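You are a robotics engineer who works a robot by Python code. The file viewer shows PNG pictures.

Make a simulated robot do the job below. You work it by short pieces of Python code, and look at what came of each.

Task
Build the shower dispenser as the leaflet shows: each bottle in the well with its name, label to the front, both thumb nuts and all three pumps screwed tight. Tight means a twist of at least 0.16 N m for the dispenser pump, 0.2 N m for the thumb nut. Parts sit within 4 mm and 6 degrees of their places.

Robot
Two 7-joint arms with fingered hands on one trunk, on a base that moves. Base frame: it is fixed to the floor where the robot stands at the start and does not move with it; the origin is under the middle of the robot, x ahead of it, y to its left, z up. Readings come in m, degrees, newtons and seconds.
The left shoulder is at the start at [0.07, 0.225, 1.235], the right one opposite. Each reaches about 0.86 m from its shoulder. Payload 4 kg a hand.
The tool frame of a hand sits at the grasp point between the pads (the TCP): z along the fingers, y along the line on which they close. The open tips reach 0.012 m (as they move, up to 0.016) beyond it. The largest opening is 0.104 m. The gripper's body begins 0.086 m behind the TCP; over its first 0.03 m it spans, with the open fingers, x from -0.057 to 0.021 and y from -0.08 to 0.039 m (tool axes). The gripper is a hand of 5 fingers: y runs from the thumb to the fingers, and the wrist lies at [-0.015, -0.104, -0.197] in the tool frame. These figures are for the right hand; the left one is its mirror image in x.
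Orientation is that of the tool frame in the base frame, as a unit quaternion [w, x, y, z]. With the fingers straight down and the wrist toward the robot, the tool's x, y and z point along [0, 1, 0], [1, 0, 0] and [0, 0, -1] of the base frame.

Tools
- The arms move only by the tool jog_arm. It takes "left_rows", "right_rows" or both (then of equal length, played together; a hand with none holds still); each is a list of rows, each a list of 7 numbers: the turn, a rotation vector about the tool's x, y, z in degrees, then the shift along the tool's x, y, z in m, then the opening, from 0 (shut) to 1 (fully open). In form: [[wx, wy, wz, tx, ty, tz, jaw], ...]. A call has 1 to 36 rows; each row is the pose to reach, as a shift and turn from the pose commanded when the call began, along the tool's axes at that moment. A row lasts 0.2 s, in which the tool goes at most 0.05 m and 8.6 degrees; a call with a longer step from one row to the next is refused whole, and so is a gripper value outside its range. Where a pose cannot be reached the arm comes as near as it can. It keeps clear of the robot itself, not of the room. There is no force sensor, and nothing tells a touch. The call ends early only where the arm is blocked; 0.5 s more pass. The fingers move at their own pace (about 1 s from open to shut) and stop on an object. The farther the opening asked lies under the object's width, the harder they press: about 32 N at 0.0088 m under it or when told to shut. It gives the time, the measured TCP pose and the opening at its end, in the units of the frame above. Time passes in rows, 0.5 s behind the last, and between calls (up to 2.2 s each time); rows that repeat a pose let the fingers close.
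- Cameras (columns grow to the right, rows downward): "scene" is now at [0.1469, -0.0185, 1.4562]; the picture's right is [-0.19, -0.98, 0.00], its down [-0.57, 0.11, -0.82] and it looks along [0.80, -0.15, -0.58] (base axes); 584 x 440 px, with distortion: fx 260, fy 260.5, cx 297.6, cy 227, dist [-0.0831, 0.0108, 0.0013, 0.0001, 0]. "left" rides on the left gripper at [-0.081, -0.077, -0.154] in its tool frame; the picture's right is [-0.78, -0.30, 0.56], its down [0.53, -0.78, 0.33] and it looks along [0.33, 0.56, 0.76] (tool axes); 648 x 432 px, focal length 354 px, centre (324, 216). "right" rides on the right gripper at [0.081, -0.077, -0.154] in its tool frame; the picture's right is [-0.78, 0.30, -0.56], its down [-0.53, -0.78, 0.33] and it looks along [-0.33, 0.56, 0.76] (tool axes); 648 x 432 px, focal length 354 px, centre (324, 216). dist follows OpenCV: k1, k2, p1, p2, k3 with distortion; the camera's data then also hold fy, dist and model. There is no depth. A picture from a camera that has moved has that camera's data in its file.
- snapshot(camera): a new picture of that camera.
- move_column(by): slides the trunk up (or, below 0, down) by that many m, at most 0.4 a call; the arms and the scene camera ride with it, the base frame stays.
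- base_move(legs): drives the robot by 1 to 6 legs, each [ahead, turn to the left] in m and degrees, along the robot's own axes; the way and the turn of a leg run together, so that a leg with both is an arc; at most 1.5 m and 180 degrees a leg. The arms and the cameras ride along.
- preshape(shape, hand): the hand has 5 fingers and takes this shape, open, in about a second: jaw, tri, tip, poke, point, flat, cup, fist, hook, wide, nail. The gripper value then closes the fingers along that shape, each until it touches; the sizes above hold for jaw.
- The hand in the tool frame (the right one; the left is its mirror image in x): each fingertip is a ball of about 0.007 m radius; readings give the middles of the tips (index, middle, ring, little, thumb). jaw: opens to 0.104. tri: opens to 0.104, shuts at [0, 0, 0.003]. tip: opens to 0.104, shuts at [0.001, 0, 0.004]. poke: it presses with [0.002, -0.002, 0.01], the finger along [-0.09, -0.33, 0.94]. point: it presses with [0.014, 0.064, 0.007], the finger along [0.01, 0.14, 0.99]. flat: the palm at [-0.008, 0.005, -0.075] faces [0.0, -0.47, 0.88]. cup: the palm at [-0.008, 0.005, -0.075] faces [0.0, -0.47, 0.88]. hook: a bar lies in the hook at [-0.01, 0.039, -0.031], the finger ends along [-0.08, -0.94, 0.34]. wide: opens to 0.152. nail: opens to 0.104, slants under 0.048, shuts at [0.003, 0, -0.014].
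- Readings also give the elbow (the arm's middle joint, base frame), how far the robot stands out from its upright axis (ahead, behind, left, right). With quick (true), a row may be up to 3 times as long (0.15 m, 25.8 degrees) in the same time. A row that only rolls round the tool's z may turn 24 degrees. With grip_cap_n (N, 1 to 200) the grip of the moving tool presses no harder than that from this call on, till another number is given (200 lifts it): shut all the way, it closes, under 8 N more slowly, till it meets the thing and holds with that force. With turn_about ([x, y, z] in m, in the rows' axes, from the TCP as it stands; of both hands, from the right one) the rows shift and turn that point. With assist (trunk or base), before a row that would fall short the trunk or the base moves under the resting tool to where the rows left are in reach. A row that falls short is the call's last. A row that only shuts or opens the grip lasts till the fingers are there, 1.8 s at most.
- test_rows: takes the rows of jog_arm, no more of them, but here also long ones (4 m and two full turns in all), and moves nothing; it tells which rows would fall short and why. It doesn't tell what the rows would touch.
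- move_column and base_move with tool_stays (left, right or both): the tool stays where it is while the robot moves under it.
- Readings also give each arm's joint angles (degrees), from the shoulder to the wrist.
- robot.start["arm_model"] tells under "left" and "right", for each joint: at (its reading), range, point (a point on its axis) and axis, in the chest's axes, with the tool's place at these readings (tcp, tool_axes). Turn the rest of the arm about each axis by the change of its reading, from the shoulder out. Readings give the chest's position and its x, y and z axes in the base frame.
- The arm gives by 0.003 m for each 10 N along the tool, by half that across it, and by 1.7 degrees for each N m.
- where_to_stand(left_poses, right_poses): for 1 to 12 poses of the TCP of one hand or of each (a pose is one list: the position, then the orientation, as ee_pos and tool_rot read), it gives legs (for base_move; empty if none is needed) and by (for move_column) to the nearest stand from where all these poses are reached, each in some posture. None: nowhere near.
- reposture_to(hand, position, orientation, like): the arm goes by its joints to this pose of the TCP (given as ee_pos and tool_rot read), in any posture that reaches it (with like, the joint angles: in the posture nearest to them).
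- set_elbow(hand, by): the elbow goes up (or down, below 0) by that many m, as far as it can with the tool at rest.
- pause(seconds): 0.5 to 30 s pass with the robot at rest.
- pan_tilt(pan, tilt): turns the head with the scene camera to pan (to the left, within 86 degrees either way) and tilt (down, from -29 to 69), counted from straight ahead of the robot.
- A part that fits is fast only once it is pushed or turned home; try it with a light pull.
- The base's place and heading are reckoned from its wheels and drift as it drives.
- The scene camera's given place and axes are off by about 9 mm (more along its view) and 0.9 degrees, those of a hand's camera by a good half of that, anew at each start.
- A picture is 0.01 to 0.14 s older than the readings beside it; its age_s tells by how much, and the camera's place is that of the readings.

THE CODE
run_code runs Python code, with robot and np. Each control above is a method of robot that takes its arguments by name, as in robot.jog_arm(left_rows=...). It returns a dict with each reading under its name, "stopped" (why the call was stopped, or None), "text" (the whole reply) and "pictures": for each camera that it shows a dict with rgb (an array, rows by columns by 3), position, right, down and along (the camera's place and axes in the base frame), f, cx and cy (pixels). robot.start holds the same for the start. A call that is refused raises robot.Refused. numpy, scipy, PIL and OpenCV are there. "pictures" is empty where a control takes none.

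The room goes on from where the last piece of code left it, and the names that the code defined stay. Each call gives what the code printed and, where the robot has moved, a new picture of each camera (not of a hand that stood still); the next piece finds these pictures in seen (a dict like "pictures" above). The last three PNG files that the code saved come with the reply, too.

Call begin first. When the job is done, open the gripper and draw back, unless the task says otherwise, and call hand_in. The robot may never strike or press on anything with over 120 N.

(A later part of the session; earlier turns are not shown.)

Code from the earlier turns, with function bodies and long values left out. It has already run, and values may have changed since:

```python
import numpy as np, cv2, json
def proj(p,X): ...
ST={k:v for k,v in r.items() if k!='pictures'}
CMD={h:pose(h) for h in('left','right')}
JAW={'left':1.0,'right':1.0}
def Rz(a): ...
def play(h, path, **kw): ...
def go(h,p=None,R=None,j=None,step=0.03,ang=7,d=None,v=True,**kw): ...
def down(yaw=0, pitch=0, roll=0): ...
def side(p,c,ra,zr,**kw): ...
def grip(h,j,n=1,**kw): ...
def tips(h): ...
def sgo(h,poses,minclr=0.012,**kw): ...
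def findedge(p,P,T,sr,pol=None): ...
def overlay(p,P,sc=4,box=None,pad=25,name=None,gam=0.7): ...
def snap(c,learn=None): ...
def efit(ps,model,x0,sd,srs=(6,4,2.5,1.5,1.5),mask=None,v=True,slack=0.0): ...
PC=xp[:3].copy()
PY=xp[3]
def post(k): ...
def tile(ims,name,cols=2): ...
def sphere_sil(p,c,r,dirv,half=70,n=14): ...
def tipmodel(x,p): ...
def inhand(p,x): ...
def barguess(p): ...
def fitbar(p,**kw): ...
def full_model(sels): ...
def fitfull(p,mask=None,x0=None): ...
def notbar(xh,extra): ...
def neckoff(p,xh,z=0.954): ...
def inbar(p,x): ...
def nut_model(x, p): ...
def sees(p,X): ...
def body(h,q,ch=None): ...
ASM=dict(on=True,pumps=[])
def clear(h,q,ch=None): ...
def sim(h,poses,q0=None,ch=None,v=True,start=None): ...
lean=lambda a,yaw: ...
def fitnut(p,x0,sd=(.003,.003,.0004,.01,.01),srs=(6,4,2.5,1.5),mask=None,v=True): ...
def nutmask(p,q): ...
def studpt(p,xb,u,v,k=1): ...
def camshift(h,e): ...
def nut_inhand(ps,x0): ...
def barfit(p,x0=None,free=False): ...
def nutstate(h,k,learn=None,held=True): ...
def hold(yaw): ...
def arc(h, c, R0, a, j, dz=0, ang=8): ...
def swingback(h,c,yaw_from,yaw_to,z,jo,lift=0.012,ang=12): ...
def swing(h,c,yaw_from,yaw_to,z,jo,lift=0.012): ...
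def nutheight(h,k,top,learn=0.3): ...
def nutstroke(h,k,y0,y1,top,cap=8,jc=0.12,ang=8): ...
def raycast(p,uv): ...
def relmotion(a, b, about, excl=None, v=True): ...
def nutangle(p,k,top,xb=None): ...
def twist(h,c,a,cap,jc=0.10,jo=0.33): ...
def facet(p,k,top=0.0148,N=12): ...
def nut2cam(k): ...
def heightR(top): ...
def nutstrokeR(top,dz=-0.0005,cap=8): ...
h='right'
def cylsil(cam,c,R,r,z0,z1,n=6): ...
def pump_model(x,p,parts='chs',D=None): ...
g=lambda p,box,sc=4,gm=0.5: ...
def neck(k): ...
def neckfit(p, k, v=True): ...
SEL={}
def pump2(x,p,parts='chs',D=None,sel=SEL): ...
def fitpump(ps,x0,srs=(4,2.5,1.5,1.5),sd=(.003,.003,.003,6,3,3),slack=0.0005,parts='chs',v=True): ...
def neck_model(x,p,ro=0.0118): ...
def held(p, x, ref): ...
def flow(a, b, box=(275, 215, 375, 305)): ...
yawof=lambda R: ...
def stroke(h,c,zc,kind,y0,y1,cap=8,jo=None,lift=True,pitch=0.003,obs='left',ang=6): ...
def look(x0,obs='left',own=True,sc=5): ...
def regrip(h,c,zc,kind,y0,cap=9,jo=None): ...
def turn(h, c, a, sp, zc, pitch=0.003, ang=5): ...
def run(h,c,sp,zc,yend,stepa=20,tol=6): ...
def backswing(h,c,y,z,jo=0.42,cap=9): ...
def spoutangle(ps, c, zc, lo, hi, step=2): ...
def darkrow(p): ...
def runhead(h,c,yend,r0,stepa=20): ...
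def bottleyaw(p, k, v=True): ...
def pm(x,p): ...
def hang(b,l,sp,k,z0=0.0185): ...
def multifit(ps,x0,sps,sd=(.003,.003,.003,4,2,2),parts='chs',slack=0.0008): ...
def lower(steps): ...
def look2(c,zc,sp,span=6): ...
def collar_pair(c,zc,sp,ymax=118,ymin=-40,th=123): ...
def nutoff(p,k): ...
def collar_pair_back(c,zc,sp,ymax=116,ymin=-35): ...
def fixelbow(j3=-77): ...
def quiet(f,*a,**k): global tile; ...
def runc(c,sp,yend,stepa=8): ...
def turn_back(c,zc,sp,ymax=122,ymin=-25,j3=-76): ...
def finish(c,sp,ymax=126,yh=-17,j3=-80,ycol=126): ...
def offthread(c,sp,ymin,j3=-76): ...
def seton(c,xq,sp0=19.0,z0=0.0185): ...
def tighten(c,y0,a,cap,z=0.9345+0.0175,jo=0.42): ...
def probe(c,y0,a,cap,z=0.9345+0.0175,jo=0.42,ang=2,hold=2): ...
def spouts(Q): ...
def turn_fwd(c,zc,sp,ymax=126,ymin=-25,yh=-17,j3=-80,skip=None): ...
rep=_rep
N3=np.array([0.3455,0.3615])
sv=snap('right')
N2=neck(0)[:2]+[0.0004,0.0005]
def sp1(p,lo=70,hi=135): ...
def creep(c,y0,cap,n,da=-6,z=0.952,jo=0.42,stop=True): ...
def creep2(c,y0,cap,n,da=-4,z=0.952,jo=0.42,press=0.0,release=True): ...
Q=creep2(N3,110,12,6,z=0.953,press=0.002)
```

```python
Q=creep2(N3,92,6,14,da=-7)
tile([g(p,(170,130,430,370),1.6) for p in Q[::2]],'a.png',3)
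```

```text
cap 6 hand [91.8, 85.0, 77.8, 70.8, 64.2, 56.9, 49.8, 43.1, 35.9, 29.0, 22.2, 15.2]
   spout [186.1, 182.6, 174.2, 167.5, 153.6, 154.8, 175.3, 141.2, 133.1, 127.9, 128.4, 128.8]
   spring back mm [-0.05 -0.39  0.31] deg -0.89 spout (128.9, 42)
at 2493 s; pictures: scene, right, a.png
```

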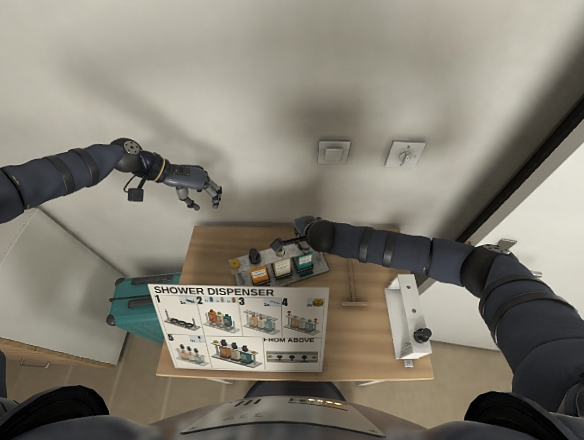

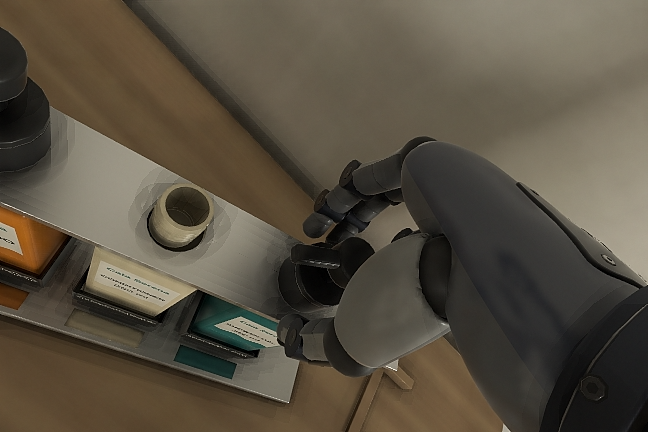

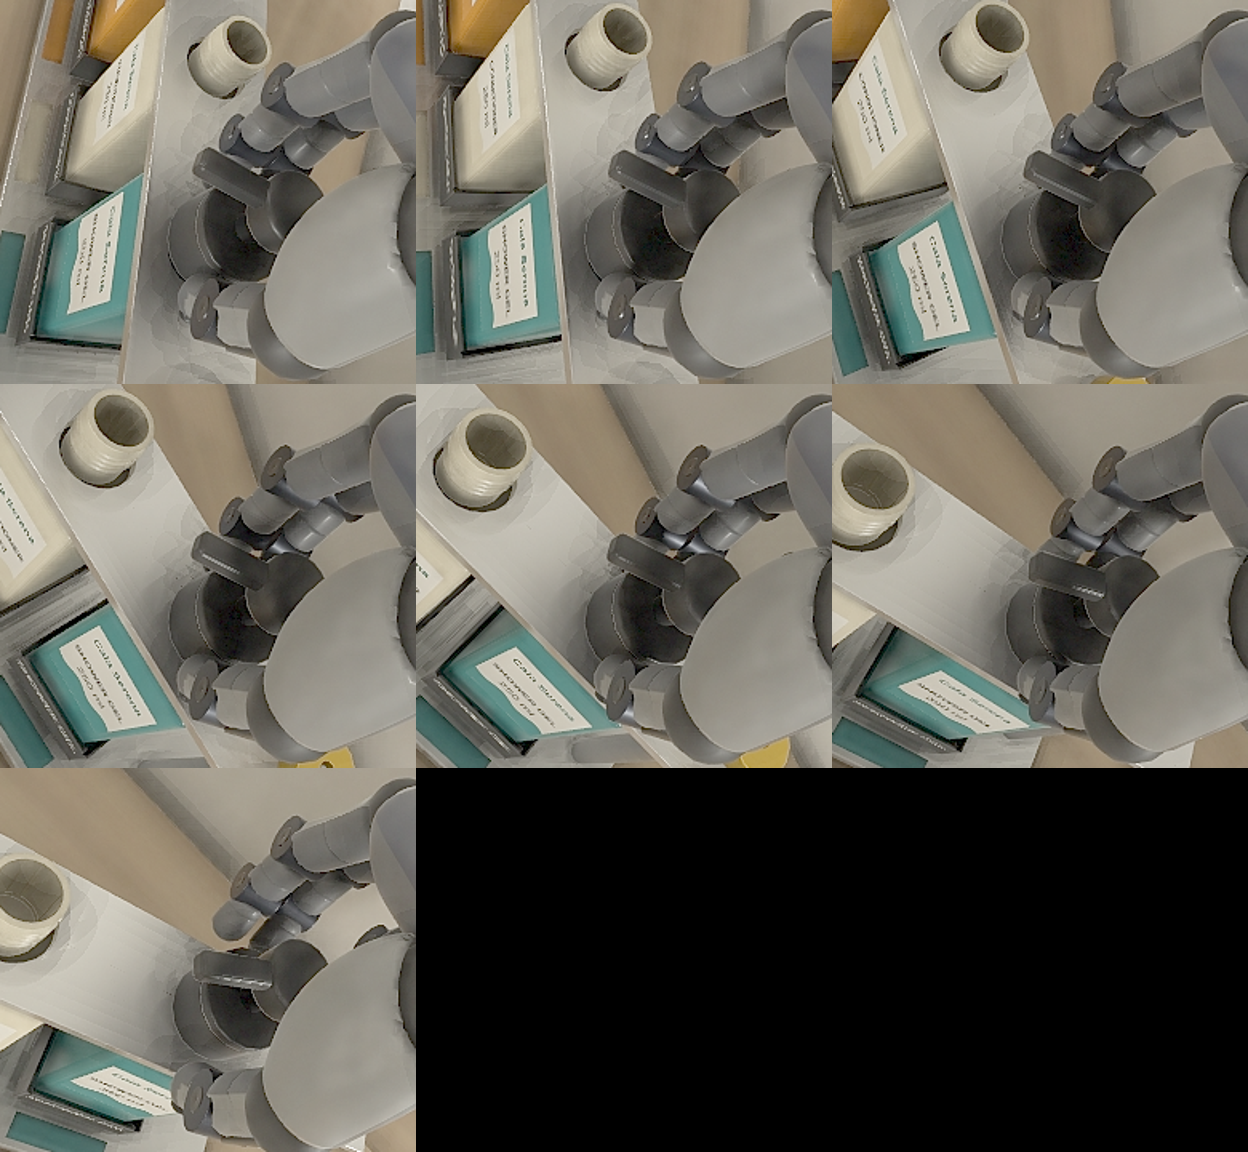

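```python
sv191=sv
def sideview():
    sgo(h,[([0.33,0.27,1.06],down(5))],step=0.02,ang=6,v=False)
    sgo(h,[([0.36,0.235,1.02],down(5,18)),([0.385,0.222,0.98],down(8,35)),([0.395,0.222,0.95],down(10,48)),([0.36,0.24,0.93],down(20,58)),([0.33,0.255,0.925],down(30,58))],step=0.02,ang=5,v=False)
    grip(h,JAW[h],n=3); rep(h); return snap('right')
def unside():
    sgo(h,[([0.36,0.24,0.93],down(20,58)),([0.395,0.222,0.95],down(10,48)),([0.385,0.222,0.98],down(8,35)),([0.36,0.235,1.02],down(5,18)),([0.33,0.27,1.06],down(5))],step=0.02,ang=5,v=False)
grip(h,0.5,n=2); go(h,d=[0,0,0.075],step=0.014,v=False)
ASM['pumps']=[1,-1]
sv128=sideview()
ims=[side(p,np.r_[N3,0],0.025,(0.922,0.992),res=0.0001,tick=0.005) for p in (sv191,sv128)]
tile(ims,'a.png',2)
```

```text
right p [0.3292 0.2565 0.9245] err mm [-0.8  1.5 -0.5] deg [-0.  -0.1 -0.2] w 0.0517 J [  29.   36.  -93.   68. -104.  -59.  160.] elb [ 0.02 -0.02  1.18] clr [ 49. 165. 197.  47.]
at 2504 s; pictures: scene, right, a.png
```

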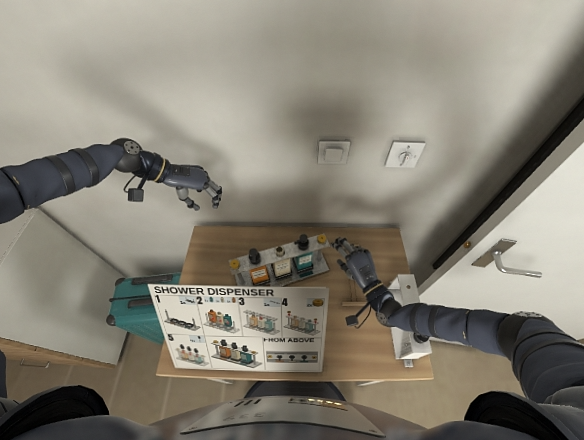

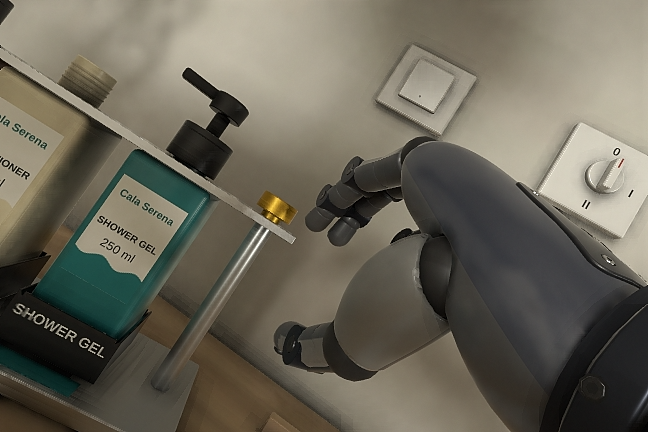

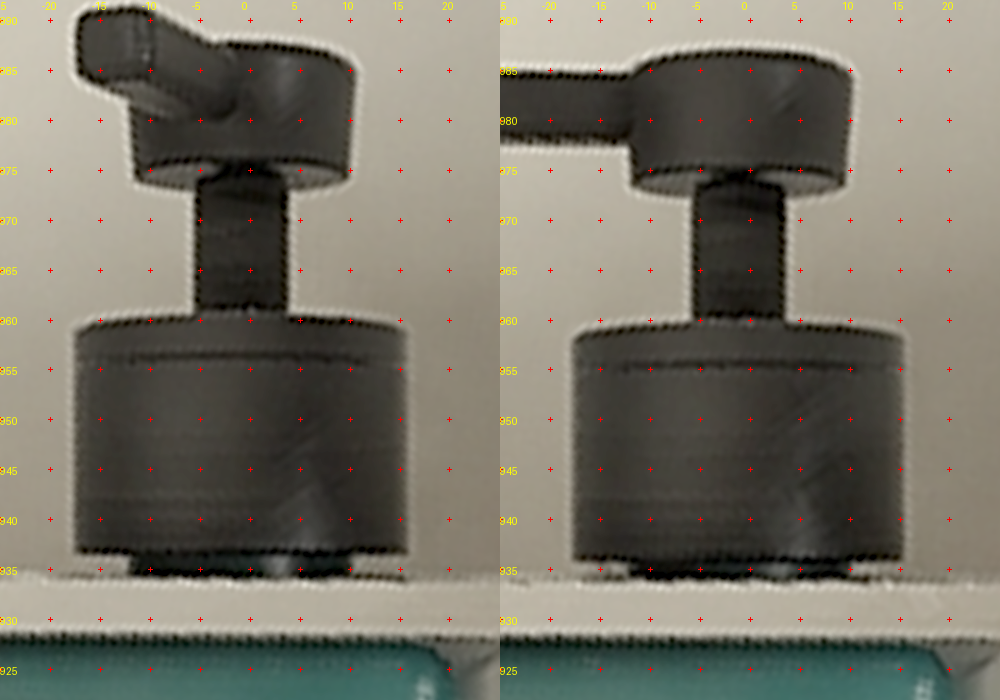

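```python
def prof(p,P,zs):
    # mean grey level along vertical lines through the xy points P
    out=[]
    gi=p['rgb'].astype(np.float32).mean(2)
    for xy in P:
        X=np.c_[np.tile(xy,(len(zs),1)),zs]; uv=(proj(p,X)-0.5).astype(np.float32)
        out.append(cv2.remap(gi,uv[None,:,0],uv[None,:,1],cv2.INTER_CUBIC)[0])
    return np.mean(out,0)
zs=np.arange(0.924,0.965,0.00005)
def ring(p,c,r,a0,a1,n=15):
    d=p['position'][:2]-c; b=np.degrees(np.arctan2(d[1],d[0])); a=np.radians(b+np.linspace(a0,a1,n)); return c+r*np.c_[np.cos(a),np.sin(a)]
def edges(v,zs,th=0.25):
    from scipy.ndimage import gaussian_filter1d
    d=gaussian_filter1d(v,4,order=1); k=[i for i in range(1,len(d)-1) if abs(d[i])>th and abs(d[i])>=abs(d[i-1]) and abs(d[i])>abs(d[i+1])]
    return [(round(zs[i]*1000,2),round(float(d[i]),1)) for i in k]
import matplotlib
ok=True
for nm,p in (('191',sv191),('128',sv128)):
    print(nm,'cam',p['position'].round(4))
    v=prof(p,ring(p,N3,0.016,-35,35),zs); print('  collar front',edges(v,zs))
    v=prof(p,np.r_[ring(p,N3,0.016,-65,-55,6),ring(p,N3,0.016,55,65,6)],zs); print('  collar sides',edges(v,zs))
    v=prof(p,ring(p,N2,0.011,-40,40),zs); print('  neck front',edges(v,zs))
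    for k in (-1,-0.5,0):
        Pb=[(PC+Rz(PY)@[-0.025,0.075*k+s,0])[:2] for s in np.linspace(-0.015,0.015,21)]
        print('  bar front',k,edges(prof(p,Pb,zs[:260]),zs[:260]))
```

```text
Traceback (most recent call last):
  File "code213", line 16, in <module>
    import matplotlib
ModuleNotFoundError: No module named 'matplotlib'
at 2504 s; pictures: none, as the robot has not moved
```

```python
for nm,p in (('191',sv191),('128',sv128)):
    print(nm,'cam',p['position'].round(4))
    v=prof(p,ring(p,N3,0.016,-35,35),zs); print('  collar front',edges(v,zs))
    v=prof(p,np.r_[ring(p,N3,0.016,-65,-55,6),ring(p,N3,0.016,55,65,6)],zs); print('  collar sides',edges(v,zs))
    v=prof(p,ring(p,N2,0.011,-40,40),zs); print('  neck front',edges(v,zs))
    for k in (-1,-0.5,0):
        Pb=[(PC+Rz(PY)@[-0.025,0.075*k+s,0])[:2] for s in np.linspace(-0.015,0.015,21)]
        print('  bar front',k,edges(prof(p,Pb,zs[:260]),zs[:260]))
```

```text
191 cam [0.1424 0.238  0.9382]
  collar front [(np.float64(925.0), -0.3), (np.float64(925.95), -0.6), (np.float64(927.05), -1.0), (np.float64(927.8), -1.2), (np.float64(929.2), 8.0), (np.float64(930.1), -1.3), (np.float64(933.35), 1.7), (np.float64(934.3), -10.5), (np.float64(935.2), 1.0), (np.float64(936.4), -1.2), (np.float64(937.15), 1.9), (np.float64(937.95), -0.3), (np.float64(941.8), 0.3), (np.float64(954.8), -1.3), (np.float64(955.65), 1.3), (np.float64(958.2), -0.7), (np.float64(959.05), 5.1), (np.float64(959.85), -1.0)]
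  collar sides [(np.float64(924.5), -0.3), (np.float64(924.85), -0.3), (np.float64(926.55), -1.1), (np.float64(927.45), -1.1), (np.float64(928.9), 7.6), (np.float64(929.8), -1.1), (np.float64(933.15), 1.2), (np.float64(934.0), -6.7), (np.float64(934.8), 2.6), (np.float64(935.7), 1.1), (np.float64(936.5), -7.5), (np.float64(937.35), 1.2), (np.float64(942.05), 0.3), (np.float64(954.55), 0.4), (np.float64(955.25), -0.4), (np.float64(956.05), 0.3), (np.float64(958.0), -0.5), (np.float64(959.1), 5.9), (np.float64(960.0), -1.1)]
  neck front [(np.float64(925.3), -1.2), (np.float64(926.5), -1.8), (np.float64(927.7), -1.9), (np.float64(929.05), 7.4), (np.float64(929.95), -1.1), (np.float64(933.35), 1.5), (np.float64(934.25), -10.5), (np.float64(935.15), 1.6), (np.float64(937.25), 0.9), (np.float64(938.25), 0.5), (np.float64(939.15), -0.9), (np.float64(940.0), 1.9), (np.float64(941.5), 0.3), (np.float64(942.15), -1.1), (np.float64(942.9), 1.2), (np.float64(943.85), 0.7), (np.float64(945.05), -1.6), (np.float64(945.85), 1.2), (np.float64(946.8), 1.6), (np.float64(948.05), -2.2), (np.float64(948.8), 1.2), (np.float64(949.7), 1.6), (np.float64(950.75), -0.3), (np.float64(952.15), 0.3), (np.float64(954.3), 1.1), (np.float64(954.95), -0.9), (np.float64(955.65), 0.3)]
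  bar front -1 [(np.float64(925.55), -0.4), (np.float64(926.55), -0.7), (np.float64(927.55), -1.0), (np.float64(928.35), -1.3), (np.float64(929.6), 8.7), (np.float64(930.5), -1.3), (np.float64(933.6), 1.5), (np.float64(934.45), -9.1), (np.float64(935.35), 1.0), (np.float64(936.6), -2.3)]
  bar front -0.5 [(np.float64(925.4), -0.4), (np.float64(926.75), -0.3), (np.float64(928.85), -0.4), (np.float64(929.65), 8.9), (np.float64(930.45), -1.2), (np.float64(933.55), 0.5), (np.float64(934.4), -3.3)]
  bar front 0 [(np.float64(926.05), -1.2), (np.float64(927.3), -2.3), (np.float64(928.55), -1.8), (np.float64(929.7), 8.2), (np.float64(930.55), -1.2), (np.float64(933.65), 0.9), (np.float64(934.5), -5.8), (np.float64(935.3), 1.0)]
128 cam [0.1405 0.2387 0.9389]
  collar front [(np.float64(924.85), -0.3), (np.float64(925.8), -0.7), (np.float64(926.9), -0.9), (np.float64(927.7), -1.3), (np.float64(929.0), 8.3), (np.float64(929.9), -1.3), (np.float64(933.25), 1.9), (np.float64(934.1), -10.6), (np.float64(935.05), 1.1), (np.float64(935.75), -1.3), (np.float64(936.5), 1.4), (np.float64(938.6), 0.3), (np.float64(941.8), 0.3), (np.float64(954.1), -1.3), (np.float64(954.95), 1.4), (np.float64(957.5), -0.7), (np.float64(958.35), 4.3), (np.float64(959.15), -0.7)]
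  collar sides [(np.float64(924.5), -0.5), (np.float64(926.35), -1.2), (np.float64(927.3), -1.0), (np.float64(928.7), 7.2), (np.float64(929.65), -1.1), (np.float64(933.05), 1.5), (np.float64(933.9), -7.3), (np.float64(934.8), 2.6), (np.float64(935.85), -6.0), (np.float64(936.7), 1.2), (np.float64(937.7), 0.3), (np.float64(942.0), 0.3), (np.float64(954.1), 0.3), (np.float64(954.7), -0.5), (np.float64(955.4), 0.3), (np.float64(957.2), -0.5), (np.float64(958.35), 5.4), (np.float64(959.3), -0.8)]
  neck front [(np.float64(925.0), -1.2), (np.float64(926.3), -2.0), (np.float64(927.45), -1.8), (np.float64(928.8), 7.8), (np.float64(929.7), -1.3), (np.float64(933.1), 1.5), (np.float64(934.0), -10.1), (np.float64(934.95), 1.4), (np.float64(937.05), 0.8), (np.float64(938.1), 0.5), (np.float64(938.95), -0.9), (np.float64(939.75), 1.8), (np.float64(940.65), 0.3), (np.float64(941.95), -0.8), (np.float64(942.7), 1.0), (np.float64(943.7), 0.6), (np.float64(944.85), -1.6), (np.float64(945.65), 1.2), (np.float64(946.6), 1.7), (np.float64(947.85), -2.0), (np.float64(948.6), 1.2), (np.float64(949.5), 1.6), (np.float64(950.5), -0.4), (np.float64(954.15), 1.2), (np.float64(954.9), -0.4)]
  bar front -1 [(np.float64(925.55), -0.3), (np.float64(926.45), -0.7), (np.float64(927.45), -0.9), (np.float64(928.2), -1.3), (np.float64(929.45), 8.7), (np.float64(930.35), -1.3), (np.float64(933.45), 1.3), (np.float64(934.3), -9.2), (np.float64(935.2), 1.6), (np.float64(935.95), -2.3), (np.float64(936.65), 1.1)]
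  bar front -0.5 [(np.float64(926.45), -0.3), (np.float64(927.25), -0.3), (np.float64(928.1), 0.3), (np.float64(928.7), -0.4), (np.float64(929.5), 8.8), (np.float64(930.3), -1.3), (np.float64(933.45), 0.6), (np.float64(934.25), -3.6), (np.float64(935.3), -0.3)]
  bar front 0 [(np.float64(925.95), -1.3), (np.float64(927.15), -2.3), (np.float64(928.35), -2.3), (np.float64(929.6), 8.6), (np.float64(930.35), -1.2), (np.float64(933.45), 1.1), (np.float64(934.3), -6.4), (np.float64(935.1), 1.3)]
at 2504 s; pictures: none, as the robot has not moved
```

```python
unside(); ASM['pumps']=[1]
sgo(h,[(np.r_[N3,1.04],down(10))],v=False,ang=8); fixelbow(-77)
grip(h,0.46)
sgo(h,[(np.r_[N3,1.012],down(22))],v=False,ang=8); snap(h,learn=0.3)
sgo(h,[(np.r_[N3,0.952],down(22))],step=0.012,v=False,minclr=0.008)
Q=creep(N3,22,22,4,da=7,stop=False)
tile([g(p,(170,130,430,370),1.6) for p in Q],'a.png',3)
```

```text
right p [0.3454 0.3614 1.0364] err mm [-0.1 -0.1 -3.6] deg [ 0.  -0.4 -0. ] w 0.0517 J [ 55.  25. -82. 100.  24. -73.  69.] elb [0.14 0.04 1.25] clr [133. 113. 157. 102.]
cap 22 hand [22.2, 28.9, 35.6, 42.9, 49.8]
   spout [128.4, 131.6, 132.0, 152.9, 156.0]
   spring back mm [-0.3   0.12  1.18] deg 0.25 spout (155.5, 52)
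at 2525 s; pictures: scene, right, a.png
```

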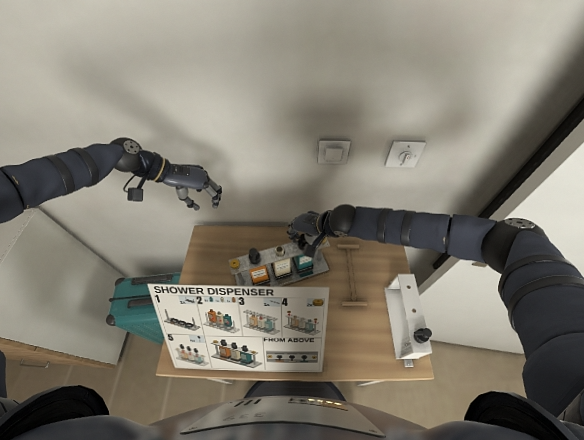

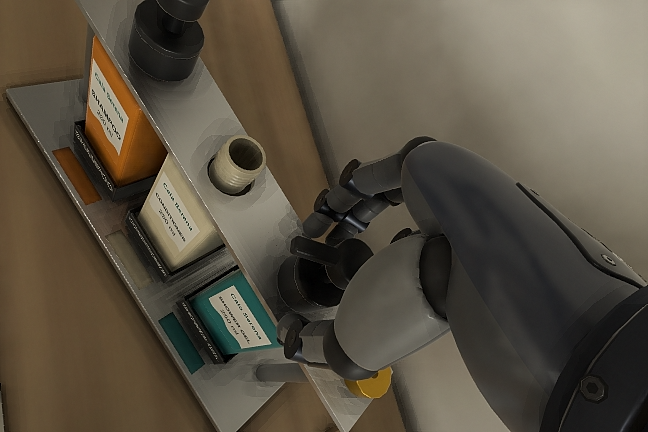

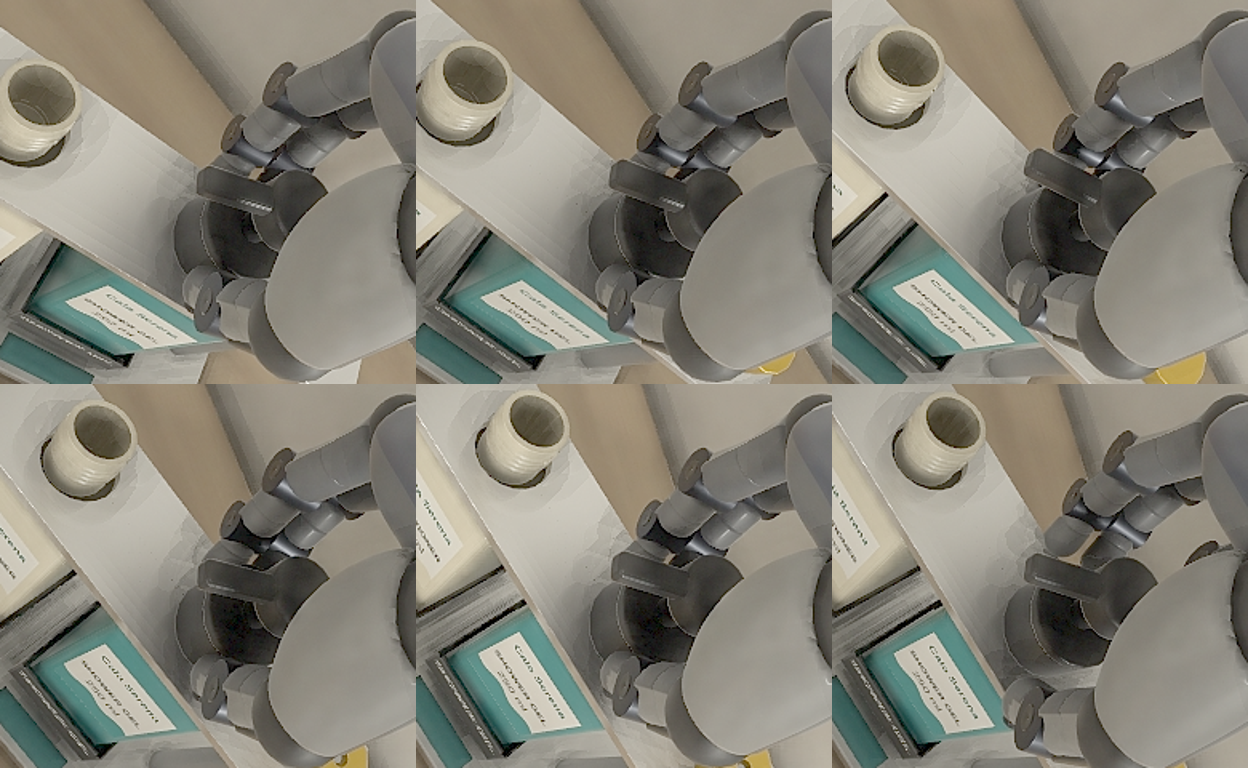

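```python
Q=creep2(N3,53,5,12,da=-7)
tile([g(p,(170,130,430,370),1.6) for p in Q[::2]],'a.png',3)
```

```text
cap 5 hand [52.8, 46.0, 39.2, 32.2]
   spout [155.6, 151.1, 150.8, 152.7]
   spring back mm [ 0.47 -0.62 -0.56] deg -0.78 spout (151.2, 46)
at 2533 s; pictures: scene, right, a.png
```

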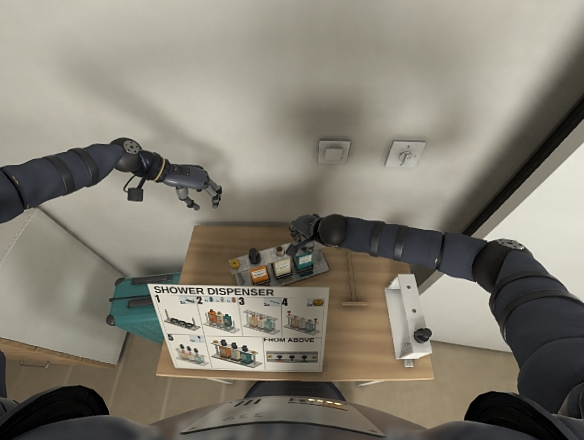

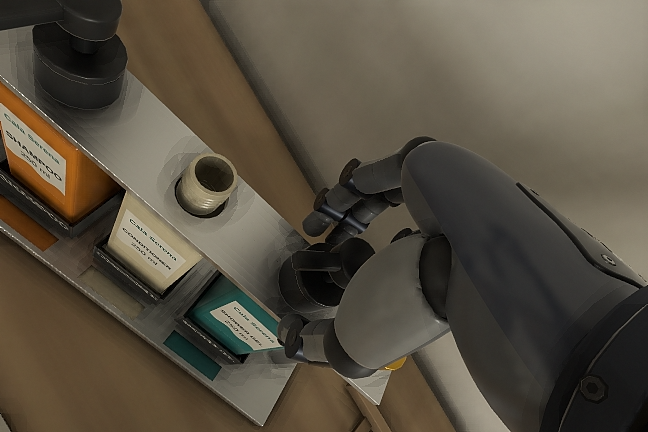

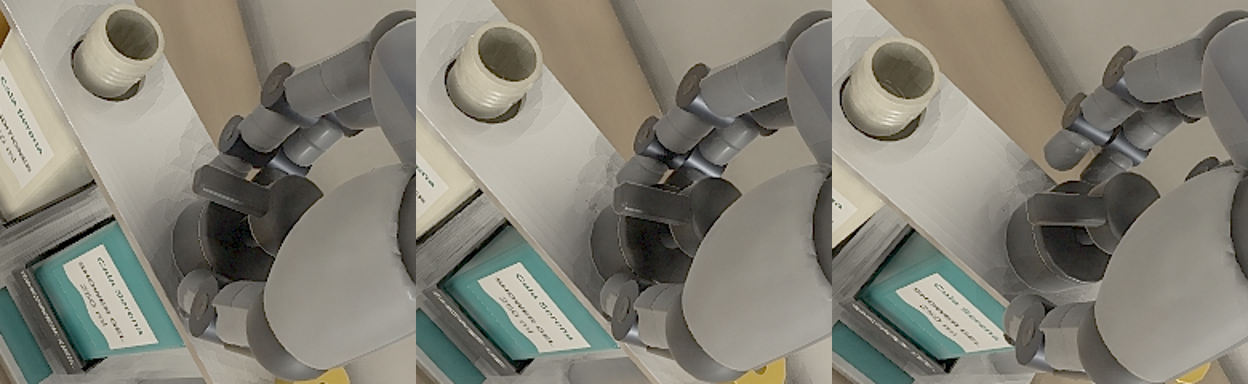

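```python
def setgrip(c,y0,cap,z=0.952,jo=0.42):
    grip(h,jo,n=2); yc=yawof(CMD[h][1]); m=max(1,int(np.ceil(abs(y0-yc)/8)))
    pc=lambda y,zz: np.r_[np.array(c[:2])-0.0003*np.array([np.cos(np.radians(y)),np.sin(np.radians(y))]),zz]
    play(h,[(pc(yc+(y0-yc)*i/m,z),down(yc+(y0-yc)*i/m),jo) for i in range(1,m+1)]+[(pc(y0,z),down(y0),jo)]*2)
    grip(h,0.05,n=5,grip_cap_n=cap); p=snap(h); return p,sp1(p,85,130)[0]
def step_(c,da,ang=3,dz=None):
    path=arc(h,c,CMD[h][1],da,0.05,dz=0.003*da/360 if dz is None else dz,ang=ang); play(h,path+[path[-1]]); p=snap(h); return p,sp1(p,85,130)[0]
def unlock(c,sp,cap=22):
    p,s0=setgrip(c,sp-112,cap); S=[s0]
    for da in (11,4,4,4,4):
        p,s=step_(c,da); S.append(s)
        if s-s0>8: break
    print('back',S); return s
def runin(c,sp,cap=6,da=-8,n=10,ymin=-35):
    p,s0=setgrip(c,sp-100,cap); S=[s0]; P=[p]
    for i in range(n):
        if yawof(CMD[h][1])+da<ymin: break
        p,s=step_(c,da); S.append(s); P.append(p)
        if s-yawof(CMD[h][1])>114: break
    print('in  ',S); return s,P
sp=151.2; LOG=[]
for i in range(3):
    sp=unlock(N3,sp); sp,P=runin(N3,sp); LOG.append(P[-1])
grip(h,0.42,n=3); rep(h)
tile([g(p,(170,130,430,370),1.6) for p in LOG],'a.png',3)
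```

```text
back [151.4, 153.9, 153.9, 173.5]
in   [171.4, 168.6, 159.7, 153.3, 153.6, 155.0]
back [153.1, 156.8, 156.5, 176.6]
in   [175.3, 170.0, 162.6, 155.4, 147.8, 148.4, 149.7]
back [147.7, 151.9, 150.7, 173.4]
in   [173.2, 167.9, 167.8, 168.6]
right p [0.3454 0.362  0.9506] err mm [ 0.1  0.7 -1.2] deg [ 0.2 -0.1  0.1] w 0.0422 J [  66.   26. -106.   84.   47.  -28.   33.] elb [0.16 0.04 1.3 ] clr [ 58. 116. 138.  30.]
at 2587 s; pictures: scene, right, a.png
```

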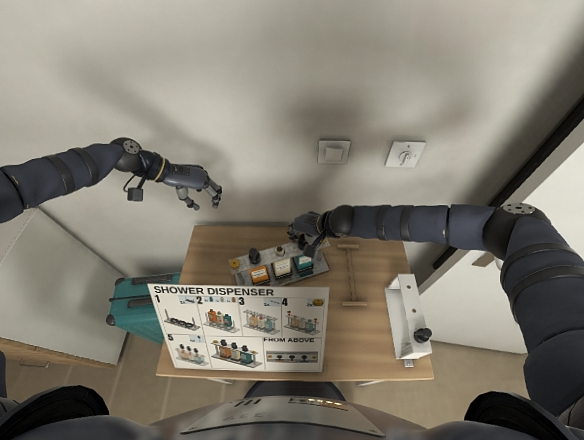

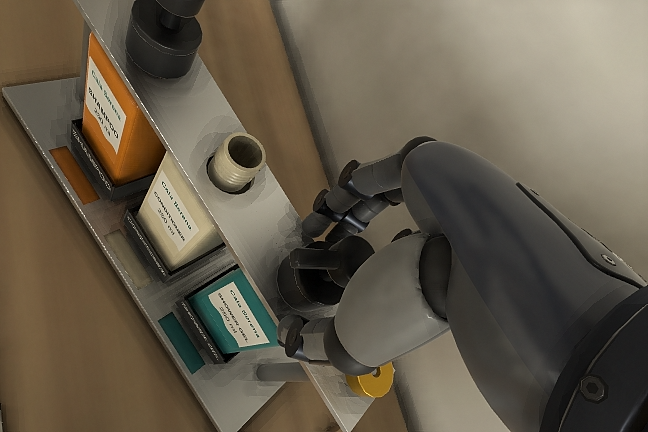

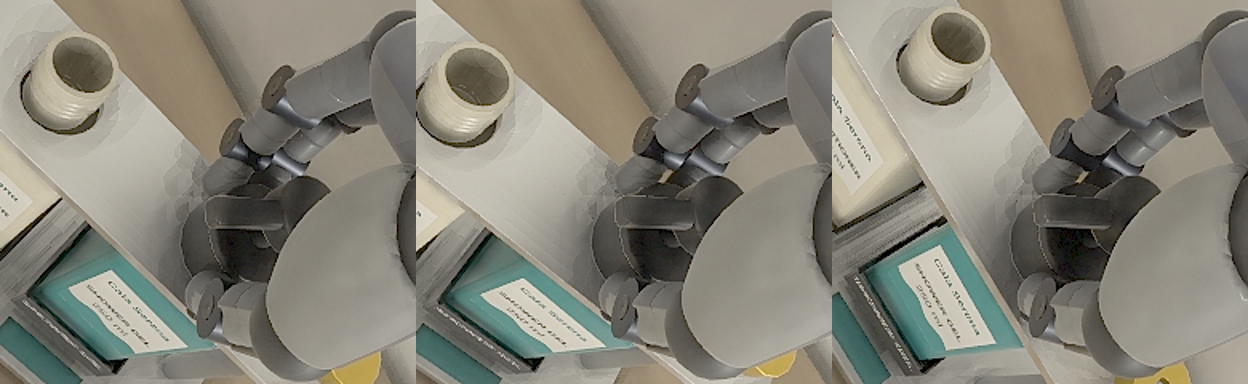

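```python
def reelbow(c,y,j3=-72):
    grip(h,0.5,n=2); go(h,d=[0,0,0.075],step=0.014,v=False)
    sgo(h,[(np.r_[c,1.03],down(10))],v=False,ang=8); fixelbow(j3)
    if abs(ST[h+'_joint angles'][2]-j3)>8: fixelbow(j3)
    grip(h,0.46); sgo(h,[(np.r_[c,1.012],down(y))],v=False,ang=8); snap(h,learn=0.3)
    sgo(h,[(np.r_[c,0.952],down(y))],step=0.012,v=False,minclr=0.008)
reelbow(N3,56)
sp=unlock(N3,168)
def runup(c,sp,cap,lift,da=-15,n=8,ymin=-35,ang=3):
    p,s0=setgrip(c,sp-98,cap,z=0.952-max(0,lift)/2); S=[s0]; P=[p]
    if lift: go(h,d=[0,0,lift],step=0.001,v=False); p=snap(h); relmotion(P[0],p,CMD[h][0]); P.append(p)
    for i in range(n):
        if yawof(CMD[h][1])+da<ymin: break
        p,s=step_(c,da,ang=ang); S.append(s); P.append(p)
        if s-yawof(CMD[h][1])>107: break
    grip(h,0.42,n=5); pe=snap(h); m=relmotion(P[-1],pe,CMD[h][0],v=False)
    print('in  ',S,'hand',round(yawof(CMD[h][1]),1),'spring back mm',m[:3].round(2),'deg %.2f'%m[5]); return s,P
sp,P=runup(N3,sp,14,0.002,da=-10)
tile([g(p,(170,130,430,370),1.6) for p in P[-6:]],'a.png',3)
```

```text
right p [0.3446 0.3624 1.0301] err mm [0. 0. 0.] deg [0. 0. 0.] w 0.0502 J [ 51.  25. -78.  99.  21. -73.  66.] elb [0.13 0.04 1.24] clr [127. 115. 168.  95.]
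back [167.9, 171.0, 170.9, 186.1]
moved mm [0.08 0.03 0.4 ] deg [-0.02   0.022  0.008] n 232 med 0.12
in   [186.5, 181.2, 168.6, 158.0, 148.3, 142.3, 143.2] hand 28.1 spring back mm [-0.33 -1.21  1.23] deg -0.57
at 2618 s; pictures: scene, right, a.png
```

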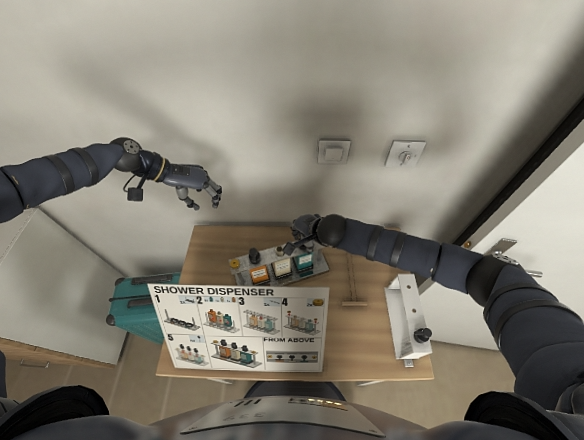

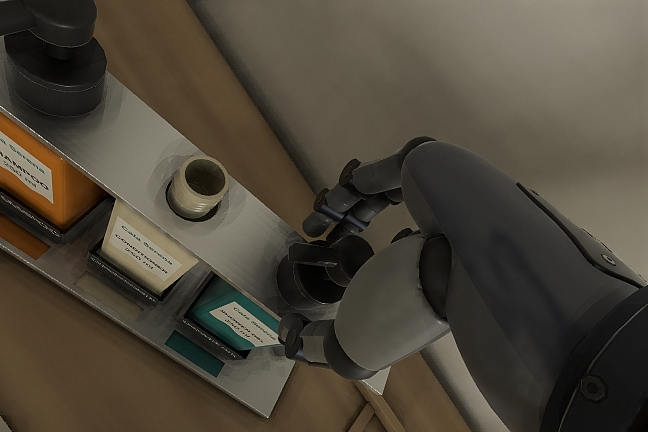

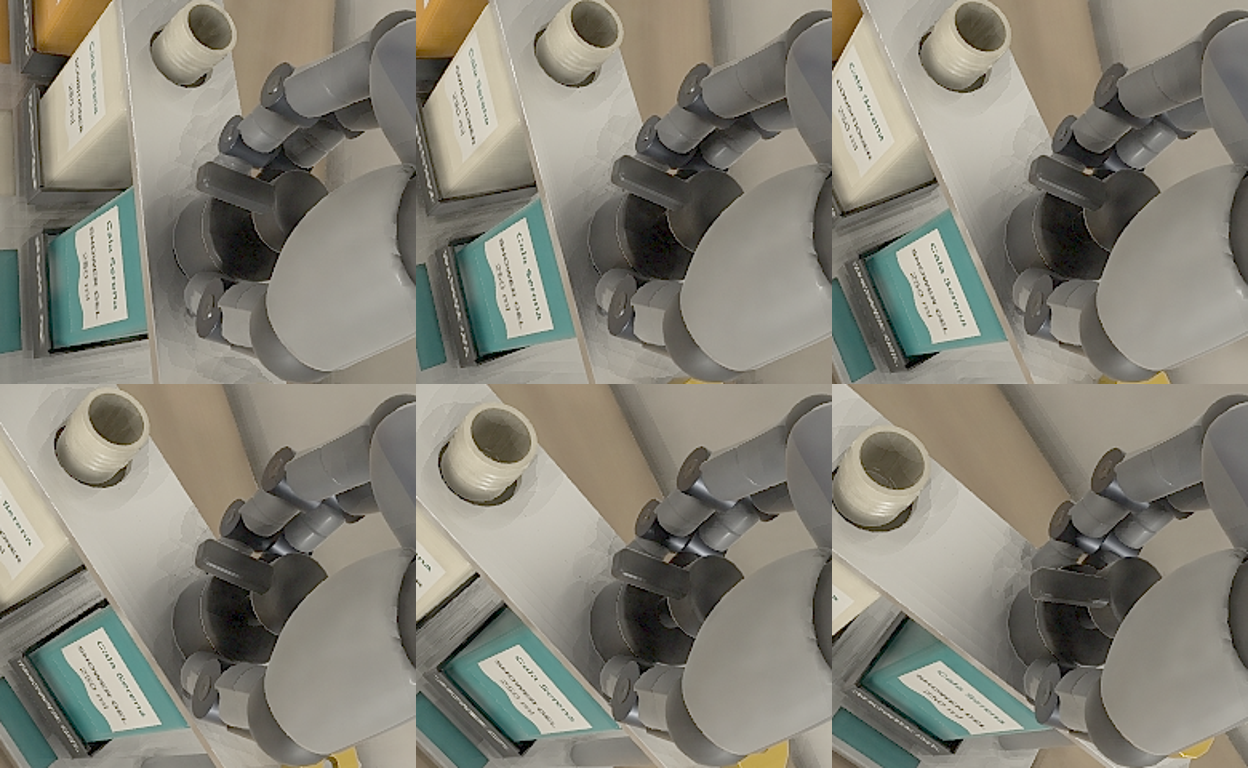

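```python
def dash(c,sp,a,cap=6,th=75,ang=8):
    p,s0=setgrip(c,sp-th,cap); y0=yawof(CMD[h][1])
    path=arc(h,c,CMD[h][1],a,0.05,dz=0.003*a/360,ang=ang); play(h,path+[path[-1]]); p1=snap(h); tp=tips(h)[[0,1,4],:2].ravel()*1000
    grip(h,0.42,n=5); pe=snap(h); m=relmotion(p1,pe,CMD[h][0],v=False)
    s=sp1(pe,66,135); print('dash from',sp,'hand',round(y0,1),'->',round(y0+a,1),'spout',s,'spring',m[:3].round(2),'%.2f'%m[5],'tips',tp); return s[0],[p,p1,pe]
sp=unlock(N3,142.5)
sp,P=dash(N3,sp,-50,th=80)
tile([g(p,(170,130,430,370),1.6) for p in P],'a.png',3); rep(h)
```

```text
back [142.4, 138.7, 176.2]
dash from 176.2 hand 96.2 -> 46.2 spout (142.5, 49) spring [-1.25  0.78 -0.11] -0.31 tips [  9.4  19.   -8.1  19.   -1.3 -21.3]
right p [0.3449 0.3614 0.9505] err mm [-0.4  0.1 -1.1] deg [ 0.2  0.1 -0.1] w 0.0437 J [ 57.  28. -93.  85.  43. -35.  29.] elb [0.14 0.02 1.26] clr [ 58. 117. 150.  30.]
at 2634 s; pictures: scene, right, a.png
```

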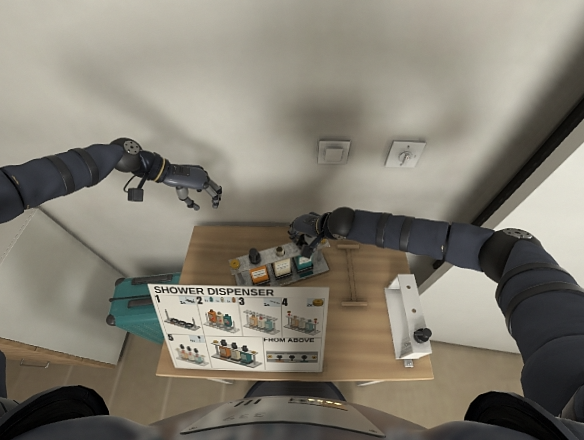

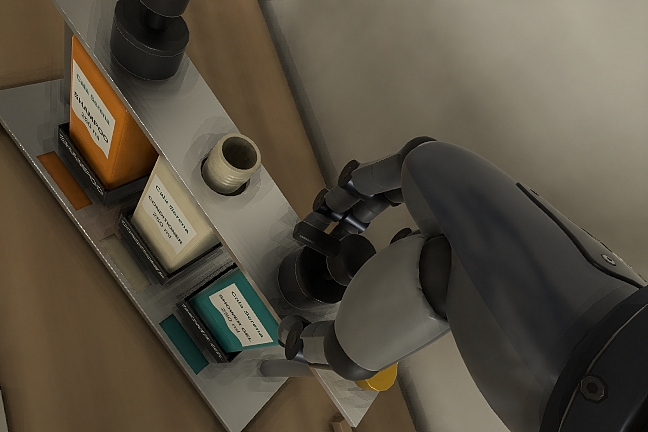

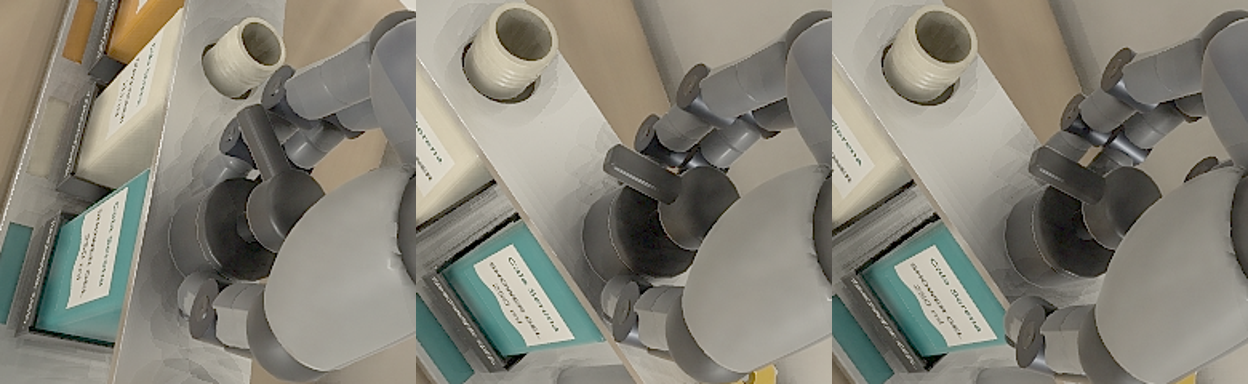

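```python
def sp2(c,lo,hi,zc=0.934):
    ps=[snap(h),snap('left')]; best=None
    for s_ in np.linspace(lo,hi,max(2,int(np.ceil((hi-lo)/5))+1)):
        for p in ps: SEL.pop(p['id'],None)
        x=fitpump(ps,np.r_[c[:2],zc,s_,0,0],sd=(.002,.002,.0006,3,1,1),srs=(3,2,1.5),slack=0.0008,v=False); off=list(efit.off); sc=0
        if not lo-5<x[3]<hi+5: continue
        for p,o in zip(ps,off):
            P,T=pump2(x,p,'s'); P=P+o; q,n,ok=findedge(p,P,T,1.5); sc+=(ok*np.exp(-0.5*((((proj(p,P)-q)*n).sum(1))/0.6)**2)).sum()
        if best is None or sc>best[0]: best=(sc,x[3])
    return round(float(best[1]),1),int(best[0]),ps
def tw(c,da,ang=3,dz=None):
    path=arc(h,c,CMD[h][1],da,0.05,dz=0.003*da/360 if dz is None else dz,ang=ang); play(h,path+[path[-1]])
def unlock(c,sp,cap=22):
    setgrip(c,sp-114,cap); S=[]; tot=0
    for da in (13,4,4,4,4):
        tw(c,da); tot+=da; s,sc,ps=sp2(c,sp,sp+tot+3); S.append((s,sc))
        if s-sp>9: break
    print('back',S); return s,ps
sp,ps=unlock(N3,142.5)
tile([g(ps[0],(170,130,430,370),2),overlay(ps[1],pump2(np.r_[N3,0.934,sp,0,0],ps[1])[0],4,pad=30,gam=0.5)],'a.png',2)
```

```text
back [(146.4, 90), (146.2, 95), (160.5, 82)]
at 2641 s; pictures: scene, right, a.png
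```

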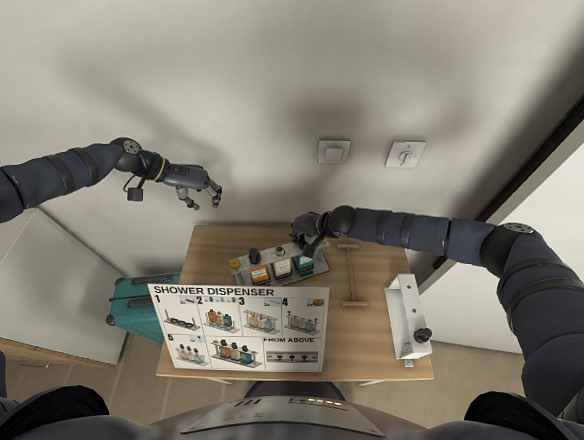

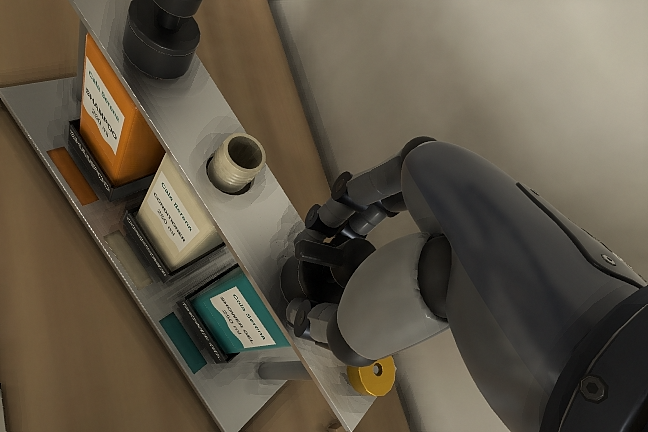

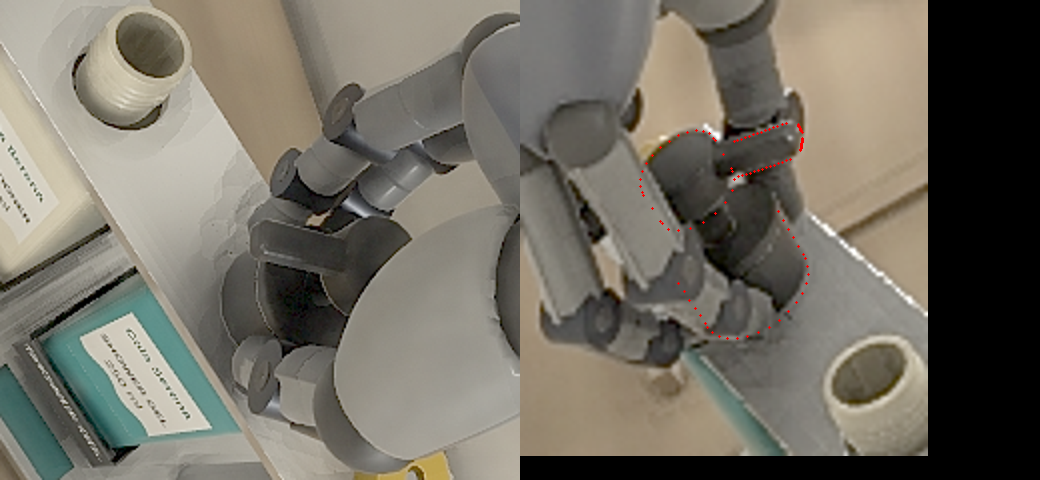

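```python
def dash(c,sp,a,cap=6,th=75,ang=8):
    p,s0=setgrip(c,sp-th,cap); y0=yawof(CMD[h][1])
    path=arc(h,c,CMD[h][1],a,0.05,dz=0.003*a/360,ang=ang); play(h,path+[path[-1]]); p1=snap(h); tp=tips(h)[[0,1,4],:2].ravel()*1000
    grip(h,0.42,n=5); s,sc,ps=sp2(c,sp+a,sp); m=relmotion(p1,ps[0],CMD[h][0],v=False)
    print('dash from',sp,'hand',round(y0,1),'->',round(y0+a,1),'spout',s,sc,'spring',m[:3].round(2),'%.2f'%m[5],'tips',tp); return s,[p,p1]+ps
sp,P=dash(N3,sp,-65,th=70)
tile([g(p,(170,130,430,370),1.6) for p in P[:3]]+[overlay(P[3],pump2(np.r_[N3,0.934,sp,0,0],P[3])[0],4,pad=30,gam=0.5)],'a.png',4); rep(h)
```

```text
dash from 160.5 hand 90.5 -> 25.5 spout 154.2 103 spring [-0.39  0.53 -0.13] -0.41 tips [  8.4  19.7  -9.7  18.5   0.3 -21.7]
right p [0.3454 0.3621 0.9495] err mm [ 0.1  0.8 -2. ] deg [ 0.2  0.1 -0.2] w 0.0435 J [ 54.  26. -91.  88.  24. -49.  59.] elb [0.13 0.03 1.24] clr [ 64. 116. 160.  31.]
at 2652 s; pictures: scene, right, a.png
```

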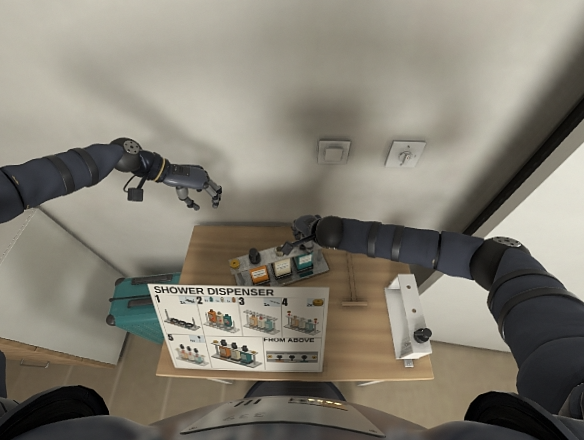

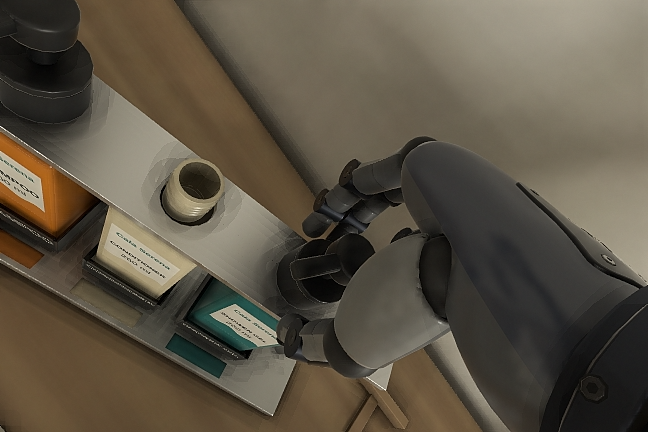

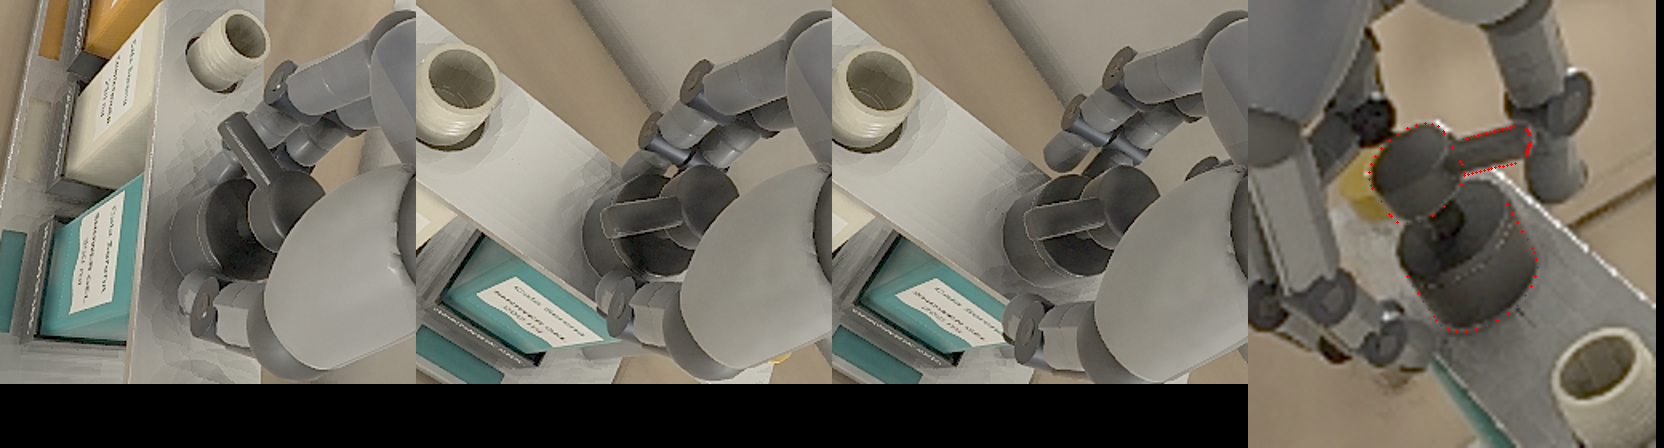

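```python
sp,ps=unlock(N3,154.2)
def slowin(c,sp,cap=5,da=-12,ang=1.0,n=8,th=92,ymin=-38):
    setgrip(c,sp-th,cap); S=[]
    for i in range(n):
        if yawof(CMD[h][1])+da<ymin: break
        tw(c,da,ang=ang); s,sc,ps=sp2(c,sp+da-3,sp); S.append((s,sc)); d=sp-s; sp=s
        if d<abs(da)-(8 if i==0 else 4): break
    print('in',S,'hand',round(yawof(CMD[h][1]),1)); return sp,ps
sp,ps=slowin(N3,sp)
tile([g(ps[0],(170,130,430,370),2),overlay(ps[1],pump2(np.r_[N3,0.934,sp,0,0],ps[1])[0],4,pad=30,gam=0.5)],'a.png',2)
```

```text
back [(158.2, 97), (158.3, 93), (180.7, 91)]
in [(168.5, 106), (157.6, 93), (145.5, 88), (145.1, 94)] hand 40.7
at 2676 s; pictures: scene, right, a.png
```

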